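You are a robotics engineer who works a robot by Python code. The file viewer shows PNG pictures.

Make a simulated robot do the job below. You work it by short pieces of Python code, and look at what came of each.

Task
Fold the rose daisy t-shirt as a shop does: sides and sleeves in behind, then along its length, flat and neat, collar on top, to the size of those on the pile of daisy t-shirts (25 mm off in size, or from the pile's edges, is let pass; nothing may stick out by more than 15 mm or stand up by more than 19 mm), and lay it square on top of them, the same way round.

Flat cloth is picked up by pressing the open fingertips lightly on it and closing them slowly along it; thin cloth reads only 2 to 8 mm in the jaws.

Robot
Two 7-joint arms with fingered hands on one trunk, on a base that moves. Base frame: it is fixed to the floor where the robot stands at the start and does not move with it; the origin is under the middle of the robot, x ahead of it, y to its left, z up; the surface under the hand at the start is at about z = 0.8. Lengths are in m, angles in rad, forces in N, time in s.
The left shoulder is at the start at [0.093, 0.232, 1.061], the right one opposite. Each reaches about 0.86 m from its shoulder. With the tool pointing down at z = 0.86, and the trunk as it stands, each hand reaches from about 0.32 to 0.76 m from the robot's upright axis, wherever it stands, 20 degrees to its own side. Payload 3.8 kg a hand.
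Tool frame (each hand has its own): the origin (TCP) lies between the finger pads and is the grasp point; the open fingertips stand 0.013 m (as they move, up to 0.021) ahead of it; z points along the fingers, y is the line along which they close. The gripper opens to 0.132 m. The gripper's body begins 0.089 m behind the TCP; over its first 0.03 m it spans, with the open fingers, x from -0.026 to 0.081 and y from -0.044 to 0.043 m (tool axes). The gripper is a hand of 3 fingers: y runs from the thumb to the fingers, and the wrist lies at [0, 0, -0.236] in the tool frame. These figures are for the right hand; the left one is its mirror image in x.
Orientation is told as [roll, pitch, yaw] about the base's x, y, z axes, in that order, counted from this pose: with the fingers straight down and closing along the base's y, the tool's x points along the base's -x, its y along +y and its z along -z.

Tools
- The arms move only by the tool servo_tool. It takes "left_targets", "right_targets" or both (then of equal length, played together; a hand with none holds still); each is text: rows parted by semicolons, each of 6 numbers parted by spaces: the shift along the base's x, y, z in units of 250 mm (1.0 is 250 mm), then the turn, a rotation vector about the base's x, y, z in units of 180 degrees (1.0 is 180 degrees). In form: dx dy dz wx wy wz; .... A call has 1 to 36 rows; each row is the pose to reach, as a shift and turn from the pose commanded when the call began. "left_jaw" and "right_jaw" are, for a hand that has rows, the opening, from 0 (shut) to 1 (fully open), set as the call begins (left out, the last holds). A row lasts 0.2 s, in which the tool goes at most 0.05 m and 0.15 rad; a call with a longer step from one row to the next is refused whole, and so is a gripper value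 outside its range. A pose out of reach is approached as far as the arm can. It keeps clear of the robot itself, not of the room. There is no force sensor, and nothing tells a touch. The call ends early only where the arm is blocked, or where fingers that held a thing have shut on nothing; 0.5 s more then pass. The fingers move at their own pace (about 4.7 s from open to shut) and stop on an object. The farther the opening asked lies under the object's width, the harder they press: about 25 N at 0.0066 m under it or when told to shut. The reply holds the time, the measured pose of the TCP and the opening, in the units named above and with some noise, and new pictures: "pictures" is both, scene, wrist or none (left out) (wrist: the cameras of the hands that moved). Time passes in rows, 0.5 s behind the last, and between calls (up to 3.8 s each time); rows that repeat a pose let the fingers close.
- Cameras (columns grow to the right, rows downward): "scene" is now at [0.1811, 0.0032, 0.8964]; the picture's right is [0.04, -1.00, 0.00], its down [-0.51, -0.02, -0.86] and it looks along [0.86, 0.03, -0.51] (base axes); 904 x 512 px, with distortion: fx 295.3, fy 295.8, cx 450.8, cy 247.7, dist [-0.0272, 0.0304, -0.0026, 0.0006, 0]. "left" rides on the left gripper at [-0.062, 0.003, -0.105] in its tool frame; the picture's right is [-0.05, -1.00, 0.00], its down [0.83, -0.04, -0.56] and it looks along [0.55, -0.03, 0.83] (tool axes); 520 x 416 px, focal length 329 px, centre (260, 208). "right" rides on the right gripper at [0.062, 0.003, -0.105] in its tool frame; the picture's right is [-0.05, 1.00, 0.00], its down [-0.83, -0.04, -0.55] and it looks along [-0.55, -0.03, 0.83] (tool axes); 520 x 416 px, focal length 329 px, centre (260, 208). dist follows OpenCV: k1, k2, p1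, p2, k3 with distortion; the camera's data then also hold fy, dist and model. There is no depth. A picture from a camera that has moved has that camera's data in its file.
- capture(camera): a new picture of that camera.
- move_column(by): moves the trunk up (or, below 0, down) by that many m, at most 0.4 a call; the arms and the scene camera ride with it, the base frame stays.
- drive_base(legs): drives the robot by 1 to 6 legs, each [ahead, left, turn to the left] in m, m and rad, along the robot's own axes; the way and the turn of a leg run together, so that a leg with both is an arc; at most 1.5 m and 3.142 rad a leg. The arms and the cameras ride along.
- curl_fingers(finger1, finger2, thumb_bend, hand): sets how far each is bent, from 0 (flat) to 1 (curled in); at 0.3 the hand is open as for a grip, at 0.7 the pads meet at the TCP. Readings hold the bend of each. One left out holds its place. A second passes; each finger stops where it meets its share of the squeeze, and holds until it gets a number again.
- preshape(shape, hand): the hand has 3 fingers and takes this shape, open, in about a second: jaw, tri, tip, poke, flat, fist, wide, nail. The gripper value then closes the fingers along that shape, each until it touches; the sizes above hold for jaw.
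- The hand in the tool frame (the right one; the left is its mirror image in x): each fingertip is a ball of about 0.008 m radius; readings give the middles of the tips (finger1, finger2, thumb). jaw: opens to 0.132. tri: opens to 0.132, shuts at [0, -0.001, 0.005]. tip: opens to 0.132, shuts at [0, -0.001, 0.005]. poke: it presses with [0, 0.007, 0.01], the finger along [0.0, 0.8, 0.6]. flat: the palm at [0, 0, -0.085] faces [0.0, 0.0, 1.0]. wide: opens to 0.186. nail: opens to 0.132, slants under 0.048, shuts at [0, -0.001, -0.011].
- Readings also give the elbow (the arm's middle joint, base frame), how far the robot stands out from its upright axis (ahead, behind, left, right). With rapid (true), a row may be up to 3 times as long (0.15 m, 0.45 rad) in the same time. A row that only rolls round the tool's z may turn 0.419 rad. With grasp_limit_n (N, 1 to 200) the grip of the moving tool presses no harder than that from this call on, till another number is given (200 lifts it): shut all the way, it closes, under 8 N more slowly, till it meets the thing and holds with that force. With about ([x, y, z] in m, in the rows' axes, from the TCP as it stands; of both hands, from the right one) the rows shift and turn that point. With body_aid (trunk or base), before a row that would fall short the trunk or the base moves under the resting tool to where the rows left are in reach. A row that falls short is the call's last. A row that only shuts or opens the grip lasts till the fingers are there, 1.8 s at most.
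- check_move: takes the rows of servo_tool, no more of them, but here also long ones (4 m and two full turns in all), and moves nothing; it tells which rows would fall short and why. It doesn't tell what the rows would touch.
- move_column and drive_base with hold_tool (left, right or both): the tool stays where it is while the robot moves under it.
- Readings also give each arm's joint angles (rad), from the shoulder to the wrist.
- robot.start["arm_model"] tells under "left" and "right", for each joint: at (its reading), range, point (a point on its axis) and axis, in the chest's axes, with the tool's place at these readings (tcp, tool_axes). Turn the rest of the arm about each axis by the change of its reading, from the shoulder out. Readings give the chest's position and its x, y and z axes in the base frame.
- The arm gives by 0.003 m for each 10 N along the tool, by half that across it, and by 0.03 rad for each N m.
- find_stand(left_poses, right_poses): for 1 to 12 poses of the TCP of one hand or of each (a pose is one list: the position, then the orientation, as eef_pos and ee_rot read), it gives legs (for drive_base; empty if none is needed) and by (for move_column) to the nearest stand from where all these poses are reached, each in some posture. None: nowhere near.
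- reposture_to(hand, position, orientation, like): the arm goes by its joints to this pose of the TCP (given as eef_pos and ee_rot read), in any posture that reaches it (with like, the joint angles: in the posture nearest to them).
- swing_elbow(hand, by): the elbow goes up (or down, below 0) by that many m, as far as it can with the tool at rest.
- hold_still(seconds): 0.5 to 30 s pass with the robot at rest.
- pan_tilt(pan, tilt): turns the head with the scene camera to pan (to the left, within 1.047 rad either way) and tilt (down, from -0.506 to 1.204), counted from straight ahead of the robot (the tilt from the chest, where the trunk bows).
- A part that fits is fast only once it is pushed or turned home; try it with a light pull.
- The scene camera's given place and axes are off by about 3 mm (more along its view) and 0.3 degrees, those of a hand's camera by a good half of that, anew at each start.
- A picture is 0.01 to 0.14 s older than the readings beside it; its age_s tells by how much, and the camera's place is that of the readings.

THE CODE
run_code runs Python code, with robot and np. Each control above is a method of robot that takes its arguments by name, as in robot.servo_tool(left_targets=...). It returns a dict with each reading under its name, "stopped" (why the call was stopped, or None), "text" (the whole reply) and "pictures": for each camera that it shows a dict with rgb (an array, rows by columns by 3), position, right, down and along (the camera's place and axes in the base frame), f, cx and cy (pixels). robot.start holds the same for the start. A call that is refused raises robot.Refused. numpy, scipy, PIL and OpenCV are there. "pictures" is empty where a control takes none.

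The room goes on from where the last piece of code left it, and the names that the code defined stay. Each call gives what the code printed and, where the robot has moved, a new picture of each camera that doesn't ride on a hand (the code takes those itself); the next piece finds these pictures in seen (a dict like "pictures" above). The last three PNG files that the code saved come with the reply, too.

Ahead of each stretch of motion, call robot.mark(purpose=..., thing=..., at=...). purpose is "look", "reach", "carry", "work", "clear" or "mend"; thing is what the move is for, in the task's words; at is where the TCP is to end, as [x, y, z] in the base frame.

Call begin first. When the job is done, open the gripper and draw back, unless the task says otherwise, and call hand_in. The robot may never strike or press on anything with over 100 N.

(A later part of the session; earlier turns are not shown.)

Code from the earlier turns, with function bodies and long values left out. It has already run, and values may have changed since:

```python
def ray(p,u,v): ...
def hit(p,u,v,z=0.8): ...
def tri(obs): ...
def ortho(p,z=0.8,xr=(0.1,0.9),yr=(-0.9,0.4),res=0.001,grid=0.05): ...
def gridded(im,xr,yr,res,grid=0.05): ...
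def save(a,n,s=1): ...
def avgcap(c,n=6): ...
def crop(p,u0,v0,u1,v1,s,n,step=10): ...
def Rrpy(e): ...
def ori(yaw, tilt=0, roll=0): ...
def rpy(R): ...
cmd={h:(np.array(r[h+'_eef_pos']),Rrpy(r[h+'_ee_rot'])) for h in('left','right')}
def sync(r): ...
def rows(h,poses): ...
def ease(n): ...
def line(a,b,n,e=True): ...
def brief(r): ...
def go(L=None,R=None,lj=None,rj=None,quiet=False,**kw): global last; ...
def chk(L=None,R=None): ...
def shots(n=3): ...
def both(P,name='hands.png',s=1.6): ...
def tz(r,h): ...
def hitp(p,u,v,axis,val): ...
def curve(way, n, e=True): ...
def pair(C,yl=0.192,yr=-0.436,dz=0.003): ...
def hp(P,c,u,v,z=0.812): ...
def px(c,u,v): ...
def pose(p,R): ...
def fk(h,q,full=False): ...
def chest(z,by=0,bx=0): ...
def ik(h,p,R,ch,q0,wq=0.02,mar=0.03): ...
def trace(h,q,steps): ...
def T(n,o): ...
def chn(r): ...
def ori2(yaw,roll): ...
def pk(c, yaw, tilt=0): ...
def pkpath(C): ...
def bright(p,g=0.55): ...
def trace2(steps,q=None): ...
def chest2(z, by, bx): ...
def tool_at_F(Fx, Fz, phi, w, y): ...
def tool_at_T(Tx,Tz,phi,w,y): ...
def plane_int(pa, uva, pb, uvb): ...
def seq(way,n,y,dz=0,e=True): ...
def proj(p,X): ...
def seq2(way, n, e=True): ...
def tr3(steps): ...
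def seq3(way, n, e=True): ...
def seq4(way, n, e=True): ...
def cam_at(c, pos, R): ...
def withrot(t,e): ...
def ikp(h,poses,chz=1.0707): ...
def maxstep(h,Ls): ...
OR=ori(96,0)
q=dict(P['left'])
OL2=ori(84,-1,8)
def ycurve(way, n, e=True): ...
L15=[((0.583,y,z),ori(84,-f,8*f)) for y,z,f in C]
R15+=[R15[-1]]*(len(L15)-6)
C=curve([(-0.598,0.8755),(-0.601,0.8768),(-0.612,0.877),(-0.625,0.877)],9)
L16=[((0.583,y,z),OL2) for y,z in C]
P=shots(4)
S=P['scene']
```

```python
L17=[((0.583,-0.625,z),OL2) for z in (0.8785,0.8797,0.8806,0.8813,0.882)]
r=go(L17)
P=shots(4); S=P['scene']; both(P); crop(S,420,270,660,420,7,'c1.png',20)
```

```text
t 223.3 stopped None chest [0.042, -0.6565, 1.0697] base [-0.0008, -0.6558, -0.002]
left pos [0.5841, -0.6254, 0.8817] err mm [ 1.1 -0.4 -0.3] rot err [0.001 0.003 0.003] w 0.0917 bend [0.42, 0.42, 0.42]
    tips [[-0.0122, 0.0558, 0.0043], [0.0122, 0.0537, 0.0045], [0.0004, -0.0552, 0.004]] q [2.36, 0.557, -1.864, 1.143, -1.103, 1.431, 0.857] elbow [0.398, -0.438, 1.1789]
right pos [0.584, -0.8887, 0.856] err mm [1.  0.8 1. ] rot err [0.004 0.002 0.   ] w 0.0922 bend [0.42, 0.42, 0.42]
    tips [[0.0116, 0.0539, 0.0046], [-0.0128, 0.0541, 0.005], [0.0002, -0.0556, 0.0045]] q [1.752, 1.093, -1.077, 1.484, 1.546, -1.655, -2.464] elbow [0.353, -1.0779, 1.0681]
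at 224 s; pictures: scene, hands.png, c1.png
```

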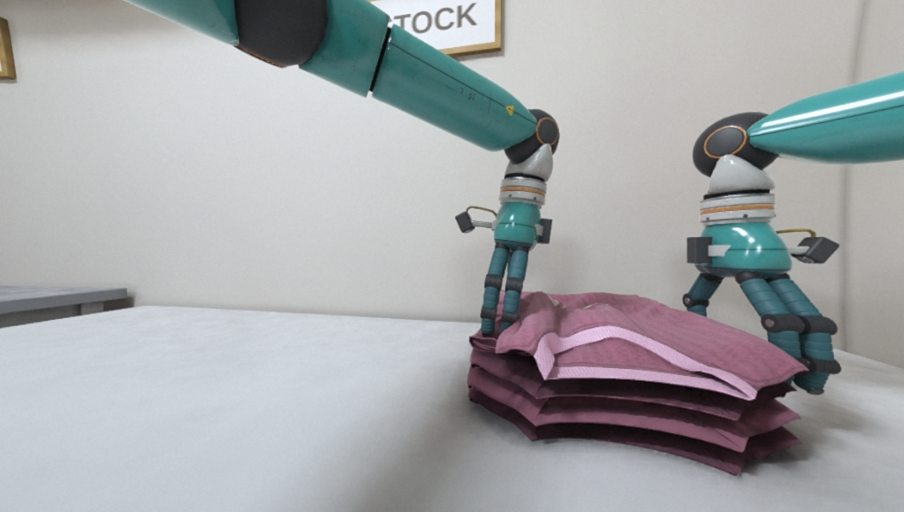

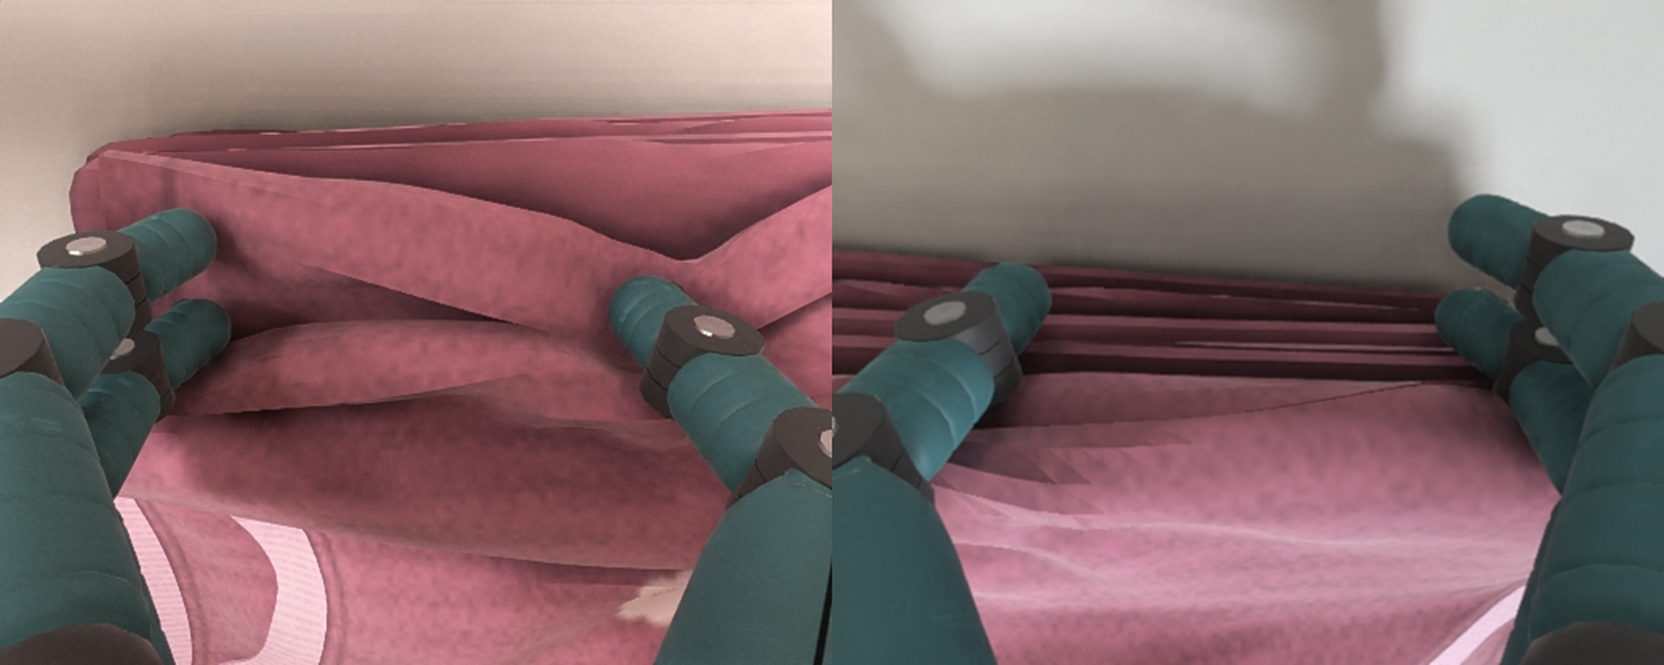

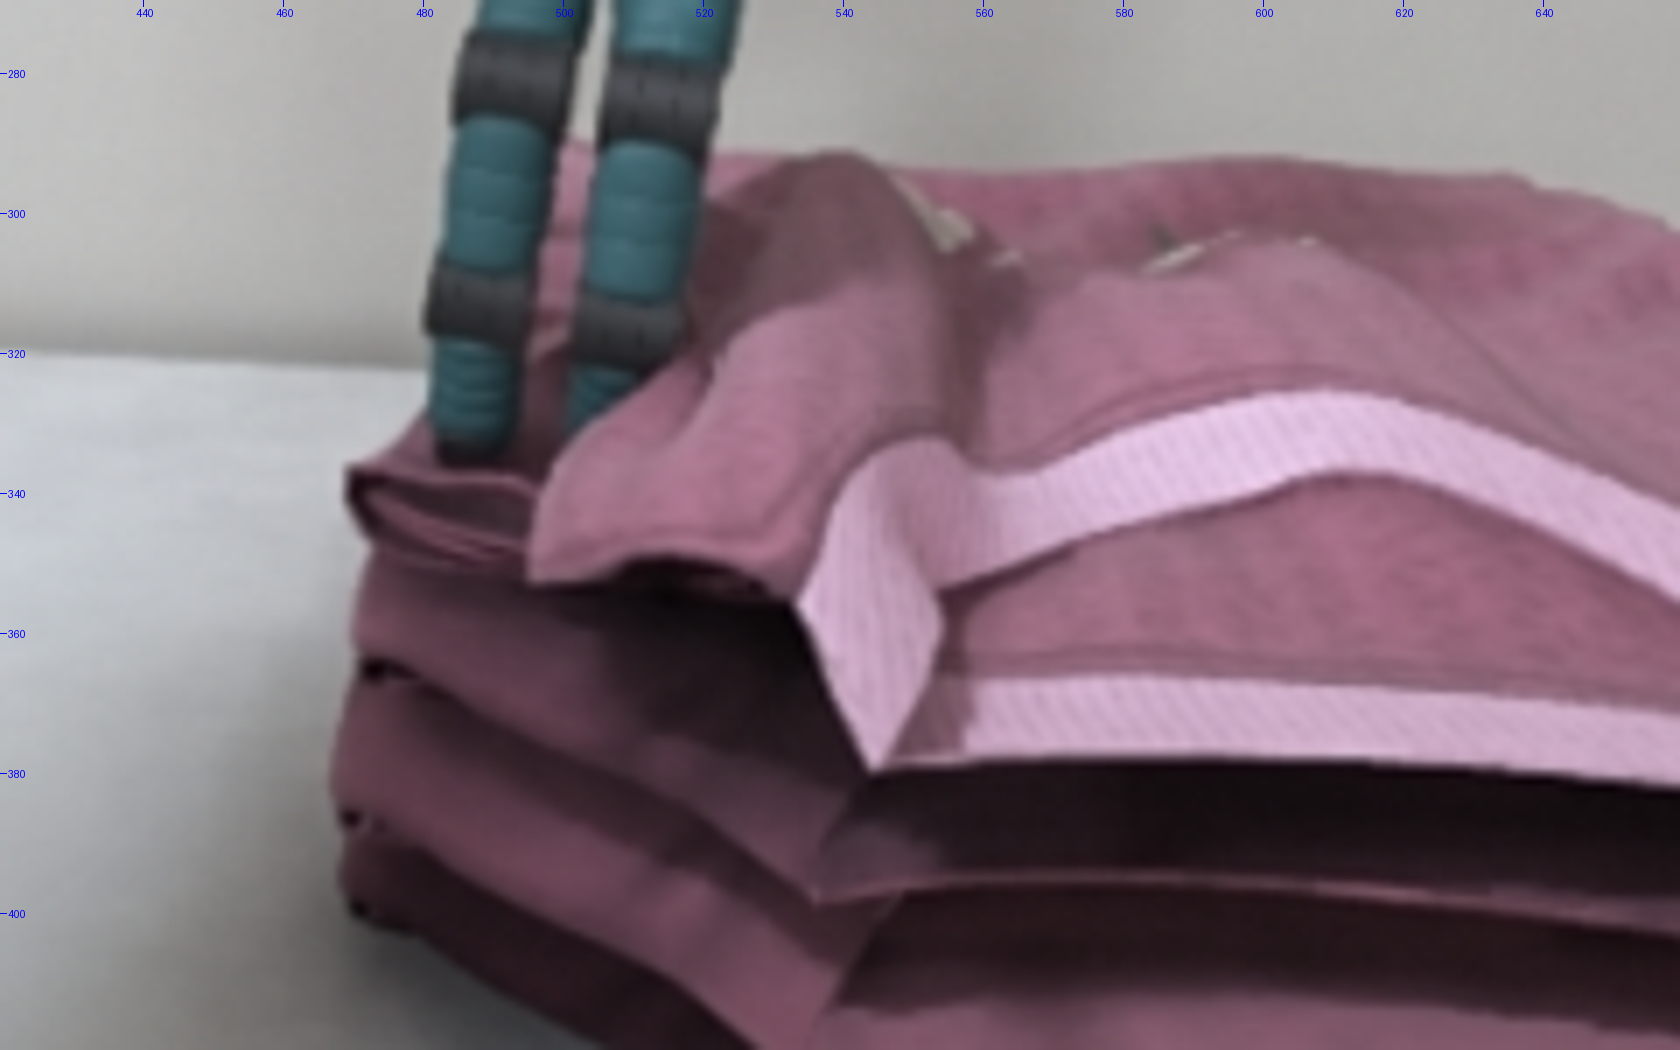

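```python
C=curve([(-0.625,0.882),(-0.6245,0.886),(-0.620,0.890),(-0.60,0.8915),(-0.575,0.893),(-0.555,0.897)],12)
L18=[((0.583,y,z),OL2) for y,z in C]
R18=line(cmd['right'],((0.583,-0.91,0.885),OR),6); R18=[cmd['right']]*6+R18
r=go(L18,R18)
P=shots(4); S=P['scene']; both(P); crop(S,400,230,900,480,3,'c1.png',20)
```

```text
t 228.4 stopped None chest [0.0419, -0.6564, 1.0698] base [-0.0008, -0.6558, -0.001]
left pos [0.5837, -0.5555, 0.8969] err mm [ 0.7 -0.5 -0.1] rot err [0.002 0.007 0.002] w 0.0924 bend [0.42, 0.42, 0.42]
    tips [[-0.0122, 0.0558, 0.0043], [0.0125, 0.0543, 0.0053], [0.0004, -0.0552, 0.004]] q [2.375, 0.754, -1.876, 1.302, -1.134, 1.429, 0.815] elbow [0.3891, -0.3759, 1.1949]
right pos [0.5838, -0.9091, 0.8859] err mm [0.8 0.9 0.9] rot err [0.004 0.    0.   ] w 0.0919 bend [0.42, 0.42, 0.42]
    tips [[0.0116, 0.0539, 0.0046], [-0.0128, 0.0541, 0.005], [0.0002, -0.0556, 0.0045]] q [1.782, 1.138, -1.049, 1.475, 1.576, -1.707, -2.506] elbow [0.3459, -1.087, 1.0808]
at 228 s; pictures: scene, hands.png, c1.png
```

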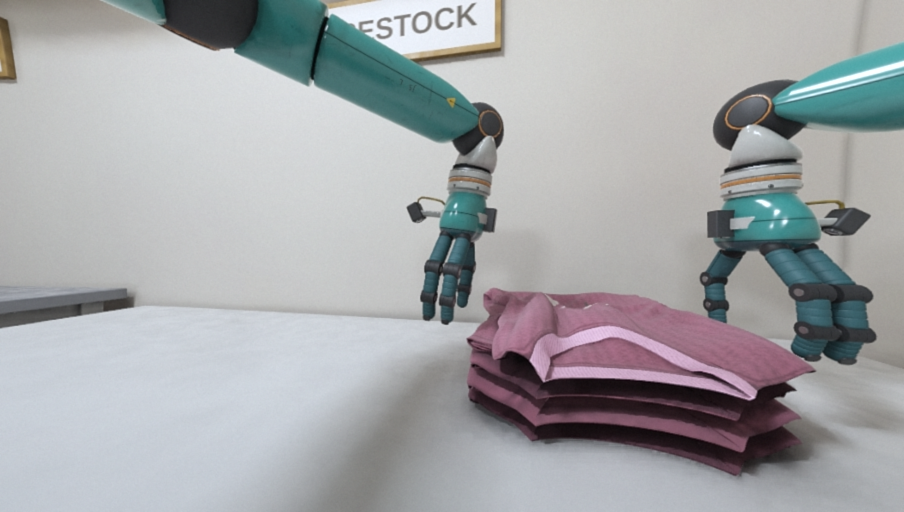

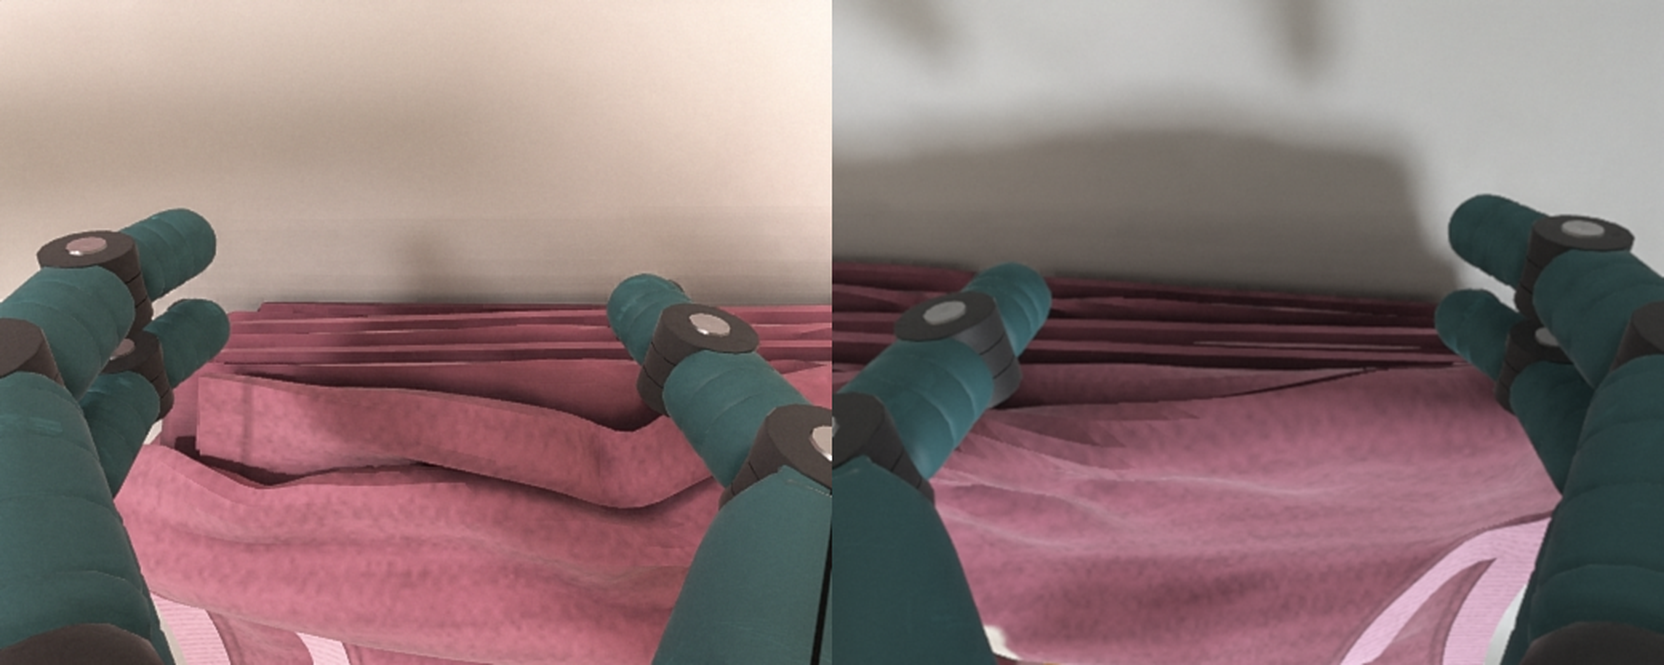

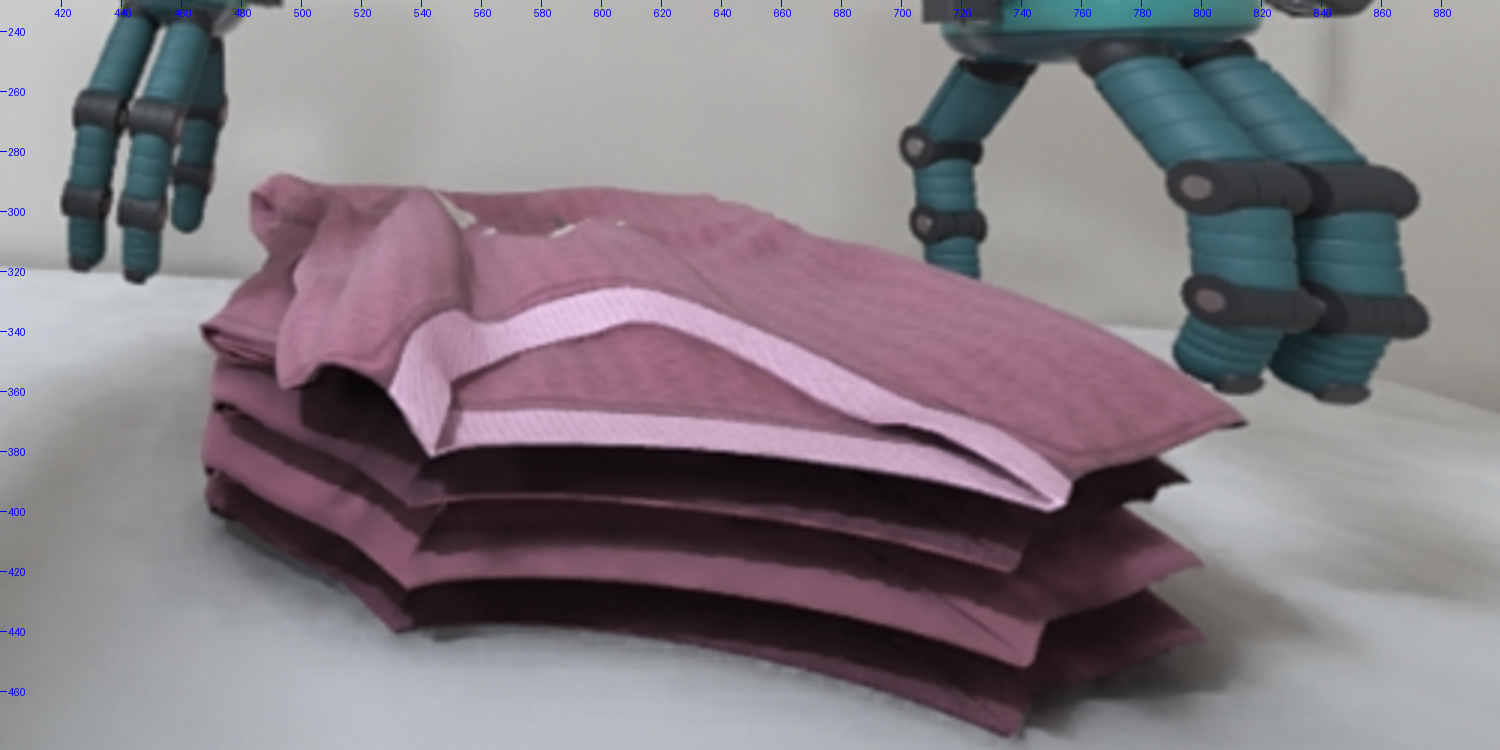

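```python
P=shots(6); S=P['scene']
for u,v in [(200,378),(300,385),(450,396),(550,410),(630,432),(670,418),(810,365)]: print('B edge',[hp(P,'left',u,v,z).round(3)[:2] for z in(0.862,0.868)])
for u,v in [(160,447),(200,463),(262,487),(330,472),(430,465),(520,483),(625,508),(700,490)]: print('A edge',[hp(P,'left',u,v,z).round(3)[:2] for z in(0.872,0.88)])
for u,v in [(225,362),(400,365),(600,360)]: print('pile edge',[hp(P,'left',u,v,z).round(3)[:2] for z in(0.85,0.856)])
T('A sh L',[(P['left'],*px('left',118,452)),(S,492.5,358.5)])
T('hem L',[(P['left'],*px('left',200,378)),(S,467,339)])
for nm,u,v in [('ridge top',541,292),('ridge near',545,333)]:
    print(nm,[hitp(S,u,v,0,x).round(3) for x in(0.5,0.55,0.6,0.65,0.7)])
crop(S,440,270,660,420,7,'c1.png',20)
q=dict(P['left']); crop(q,40,170,520,416,4,'c2.png',20)
```

```text
B edge [array([ 0.51 , -0.594]), array([ 0.513, -0.59 ])]
B edge [array([ 0.542, -0.597]), array([ 0.544, -0.594])]
B edge [array([ 0.591, -0.603]), array([ 0.591, -0.599])]
B edge [array([ 0.624, -0.609]), array([ 0.622, -0.605])]
B edge [array([ 0.651, -0.618]), array([ 0.648, -0.614])]
B edge [array([ 0.663, -0.613]), array([ 0.66 , -0.609])]
B edge [array([ 0.703, -0.594]), array([ 0.698, -0.591])]
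A edge [array([ 0.496, -0.613]), array([ 0.501, -0.607])]
A edge [array([ 0.508, -0.62 ]), array([ 0.512, -0.614])]
A edge [array([ 0.527, -0.631]), array([ 0.53 , -0.624])]
A edge [array([ 0.551, -0.625]), array([ 0.553, -0.618])]
A edge [array([ 0.584, -0.623]), array([ 0.584, -0.616])]
A edge [array([ 0.613, -0.631]), array([ 0.612, -0.624])]
A edge [array([ 0.649, -0.642]), array([ 0.645, -0.635])]
A edge [array([ 0.672, -0.635]), array([ 0.667, -0.628])]
pile edge [array([ 0.513, -0.594]), array([ 0.516, -0.591])]
pile edge [array([ 0.574, -0.597]), array([ 0.575, -0.594])]
pile edge [array([ 0.642, -0.597]), array([ 0.64 , -0.594])]
A sh L [ 0.4739 -0.6223  0.8628] [0.0002, 0.0002]
hem L [ 0.513  -0.5908  0.8682] [0.0008, 0.0008]
ridge top [array([ 0.5  , -0.671,  0.926]), array([ 0.55 , -0.676,  0.919]), array([ 0.6  , -0.681,  0.912]), array([ 0.65 , -0.686,  0.904]), array([ 0.7  , -0.691,  0.897])]
ridge near [array([ 0.5  , -0.675,  0.884]), array([ 0.55 , -0.681,  0.87 ]), array([ 0.6  , -0.686,  0.856]), array([ 0.65 , -0.692,  0.842]), array([ 0.7  , -0.698,  0.828])]
at 228 s; pictures: c1.png, c2.png
```

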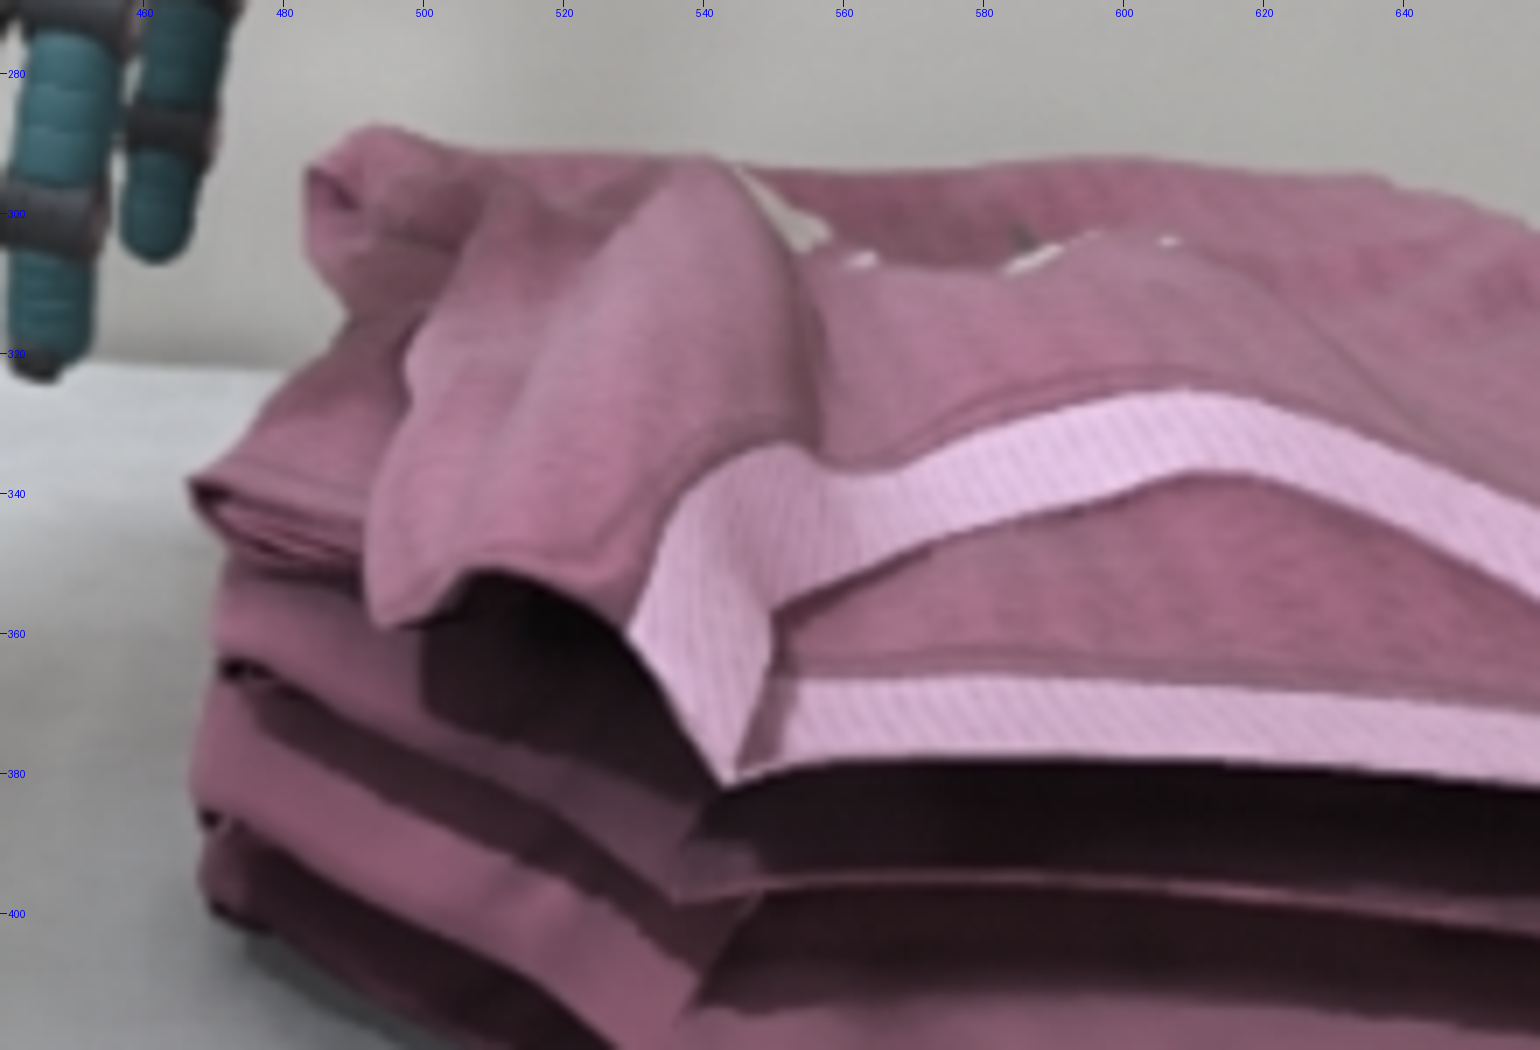

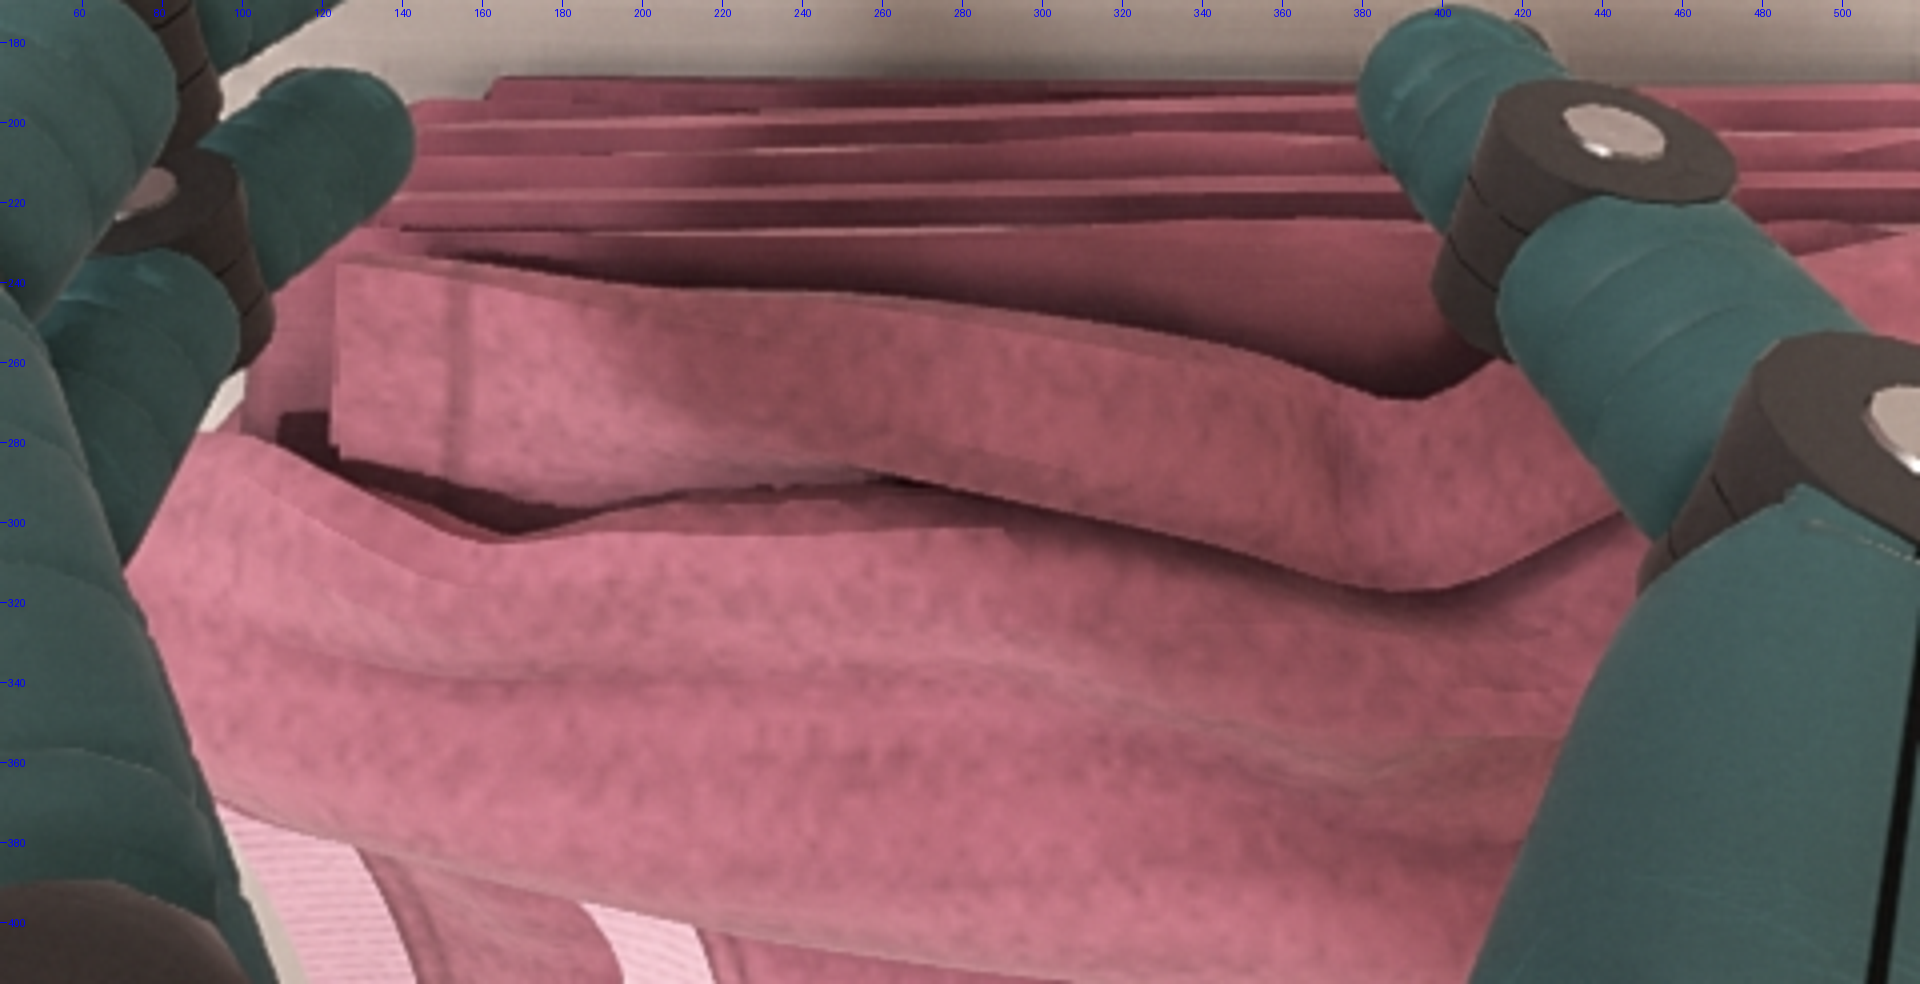

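```python
def tips(p,R,w):
    return [np.array(p)+R@np.array(t) for t in([0.012,w/2+0.008,0.005],[-0.012,w/2+0.008,0.005],[0,-w/2-0.009,0.004])]
w=0.04
for yw in(84,76,72,68):
    R=ori(yw,-2,8); t=tips([0,0,0],R,w); print(yw,[a.round(4) for a in t])
print([a.round(4) for a in tips([0.583,-0.625,0.8817],OL2,0.092)])
```

```text
84 [array([-0.0293, -0.0084, -0.0052]), array([-0.0268,  0.0153, -0.002 ]), array([ 0.0287, -0.0023, -0.0054])]
76 [array([-0.0302, -0.0043, -0.0046]), array([-0.0244,  0.0188, -0.0015]), array([ 0.028 , -0.0063, -0.0059])]
72 [array([-0.0305, -0.0022, -0.0043]), array([-0.0231,  0.0205, -0.0014]), array([ 0.0274, -0.0082, -0.0062])]
68 [array([-0.0306, -0.0001, -0.004 ]), array([-0.0216,  0.022 , -0.0012]), array([ 0.0267, -0.0101, -0.0064])]
[array([ 0.528 , -0.6307,  0.8768]), array([ 0.5305, -0.607 ,  0.8801]), array([ 0.6376, -0.63  ,  0.876 ])]
at 228 s; pictures: none, as the robot has not moved
```

```python
OL3=ori(73,-0.5,8)
L19=line(cmd['left'],((0.5614,-0.592,0.897),OL3),9)
C=curve([(-0.592,0.897),(-0.5975,0.889),(-0.5995,0.8835),(-0.603,0.8822),(-0.619,0.8822)],13)
L19+=[((0.5614,y,z),OL3) for y,z in C]
print([a.round(4) for a in tips(L19[-1][0],OL3,0.04)], maxstep('left',L19))
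robot.mark(purpose="work",thing="rose daisy t-shirt",at=list(L19[-1][0]))
r=go(L19,lj=0.3)
P=shots(4); S=P['scene']; both(P); crop(S,440,270,660,420,7,'c1.png',20)
```

```text
[array([ 0.5311, -0.6216,  0.8771]), array([ 0.5381, -0.5989,  0.8802]), array([ 0.5891, -0.6268,  0.8768])] (np.float64(0.005935784672473339), np.float64(0.026626293237915398))
t 233.3 stopped None chest [0.0418, -0.6564, 1.0706] base [-0.0008, -0.6557, -0.001]
left pos [0.5627, -0.6194, 0.8827] err mm [ 1.3 -0.4  0.5] rot err [0.004 0.003 0.001] w 0.0391 bend [0.58, 0.58, 0.58]
    tips [[-0.0119, 0.0283, 0.005], [0.012, 0.0271, 0.0058], [0.0001, -0.0294, 0.003]] q [2.374, 0.62, -1.852, 1.297, -1.134, 1.403, 0.75] elbow [0.3948, -0.419, 1.1899]
right pos [0.5838, -0.9089, 0.8858] err mm [0.8 1.1 0.8] rot err [0.004 0.002 0.   ] w 0.0919 bend [0.42, 0.42, 0.42]
    tips [[0.0116, 0.0539, 0.0046], [-0.0128, 0.0541, 0.005], [0.0002, -0.0556, 0.0045]] q [1.78, 1.138, -1.051, 1.473, 1.576, -1.705, -2.506] elbow [0.3459, -1.0868, 1.082]
at 233 s; pictures: scene, hands.png, c1.png
```

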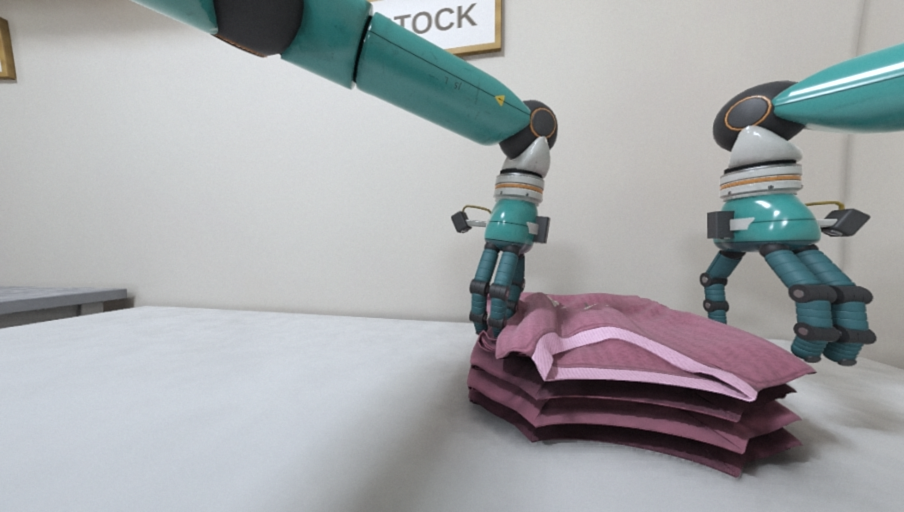

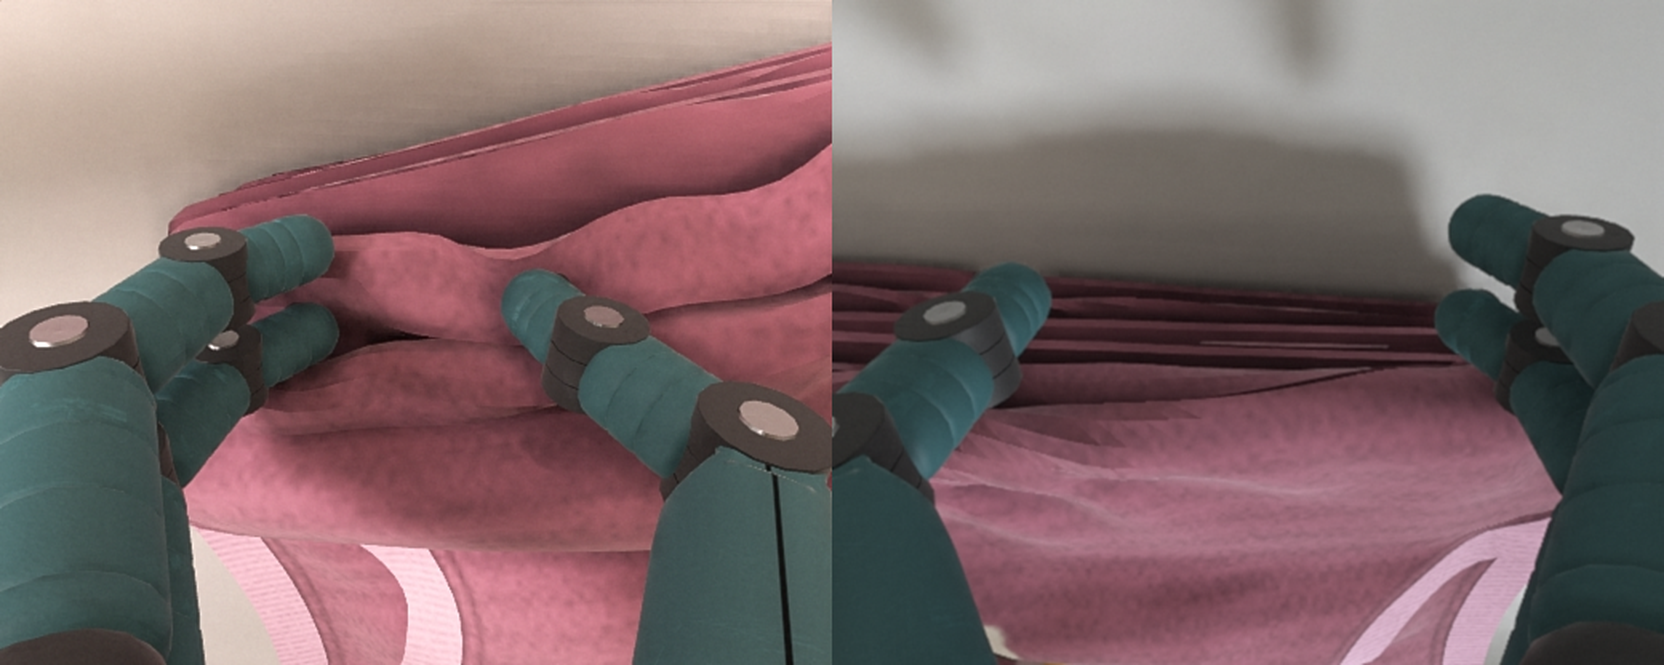

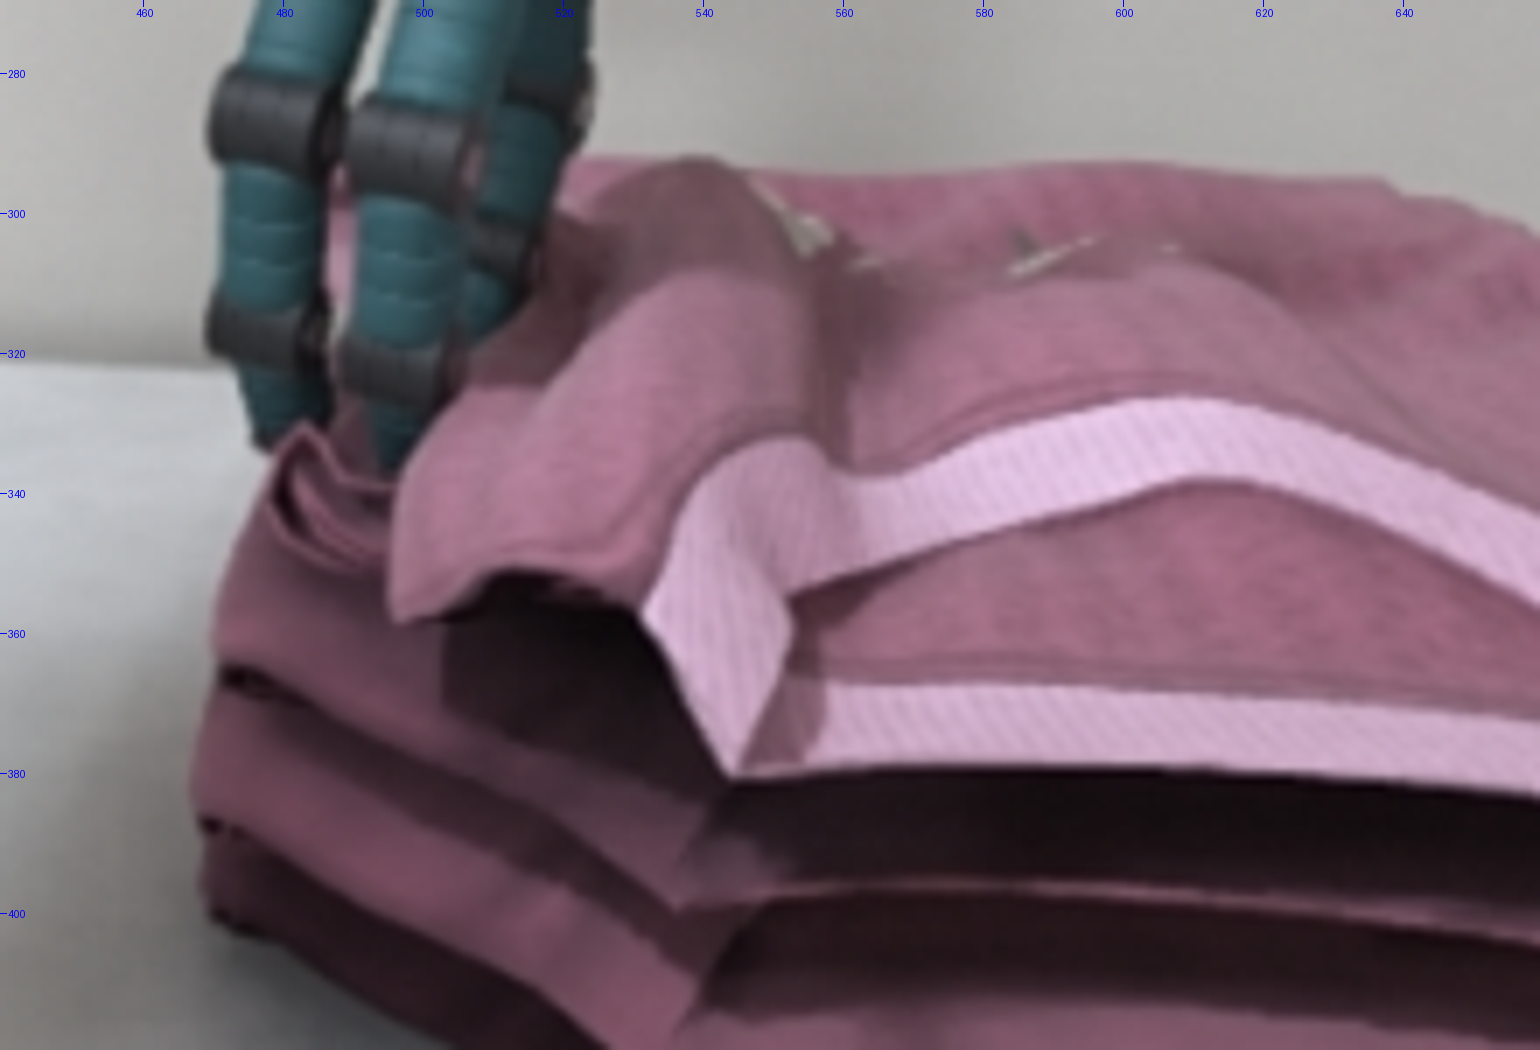

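```python
OL4=ori(84,7,8); w=0.092
off=tips([0,0,0],OL4,w); print([a.round(4) for a in off])
def tcp_for(tip,R,w,i=0): return np.array(tip)-tips([0,0,0],R,w)[i]
pA=tcp_for((0.490,-0.640,0.8705),OL4,w); print(pA,[a.round(4) for a in tips(pA,OL4,w)])
up=((0.560,-0.617,0.912),ori(75,1,8))
L20=line(cmd['left'],up,4,False)
over=(pA+[0,0.002,0.036],OL4)
L20+=line(up,over,8,False)+line(over,(pA,OL4),6)
print(maxstep('left',L20)); chk(L20)
```

```text
[array([-0.0539, -0.0046, -0.0124]), array([-0.0514,  0.019 , -0.0088]), array([ 0.0548, -0.0061,  0.0019])]
[ 0.54393952 -0.63539431  0.88292237] [array([ 0.49  , -0.64  ,  0.8705]), array([ 0.4925, -0.6164,  0.8741]), array([ 0.5987, -0.6415,  0.8848])]
(np.float64(0.007474958193863101), np.float64(0.02359080737240081))
every row is in reach
left fingertips at the last pose, as now bent (base frame): [[0.519, -0.62, 0.876], [0.517, -0.644, 0.873], [0.574, -0.639, 0.881]]
at 233 s; pictures: scene
```

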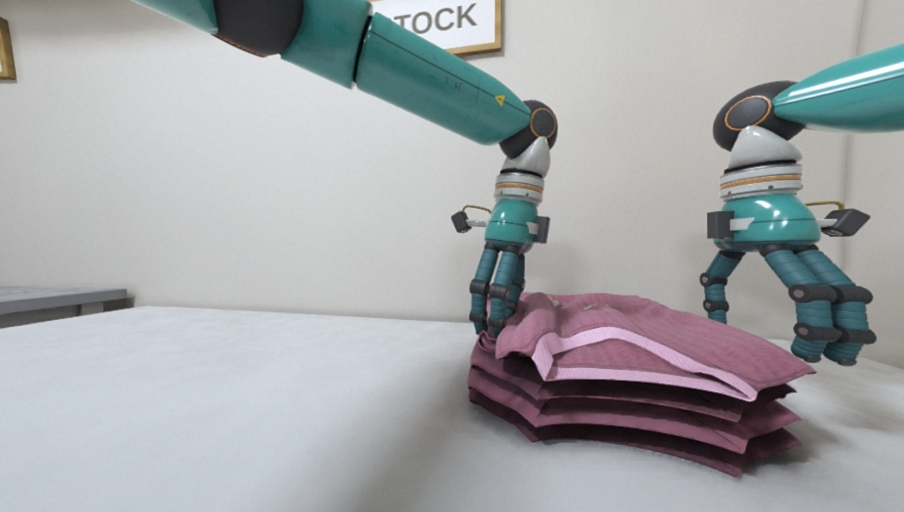

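```python
OL4=ori(77,9.5,8)
pA=tcp_for((0.489,-0.640,0.871),OL4,w); print(pA,[a.round(4) for a in tips(pA,OL4,w)])
L20=line(cmd['left'],up,4,False)
over=(pA+[0,0.002,0.036],OL4)
L20+=line(up,over,7,False)+line(over,(pA,OL4),6)
robot.mark(purpose="mend",thing="rose daisy t-shirt",at=list(pA))
r=go(L20,lj=0.7)
P=shots(4); S=P['scene']; both(P); crop(S,440,270,660,420,7,'c1.png',20)
```

```text
[ 0.54273154 -0.64240742  0.88486095] [array([ 0.489, -0.64 ,  0.871]), array([ 0.4943, -0.617 ,  0.8751]), array([ 0.5962, -0.6553,  0.888 ])]
t 236.9 stopped None chest [0.0419, -0.6565, 1.0706] base [-0.0008, -0.6558, -0.002]
left pos [0.5441, -0.6427, 0.8851] err mm [ 1.4 -0.3  0.2] rot err [ 0.001  0.004 -0.002] w 0.0895 bend [0.42, 0.42, 0.43]
    tips [[-0.0122, 0.0533, 0.0052], [0.0119, 0.0539, 0.0067], [-0.0001, -0.056, 0.004]] q [2.452, 0.634, -1.876, 1.529, -1.278, 1.271, 1.051] elbow [0.385, -0.4201, 1.2141]
right pos [0.5838, -0.909, 0.8857] err mm [0.8 1.  0.7] rot err [0.004 0.002 0.   ] w 0.0919 bend [0.42, 0.42, 0.42]
    tips [[0.0116, 0.0539, 0.0046], [-0.0128, 0.0541, 0.005], [0.0002, -0.0556, 0.0045]] q [1.78, 1.138, -1.051, 1.473, 1.576, -1.705, -2.506] elbow [0.3459, -1.0868, 1.082]
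at 237 s; pictures: scene, hands.png, c1.png
```

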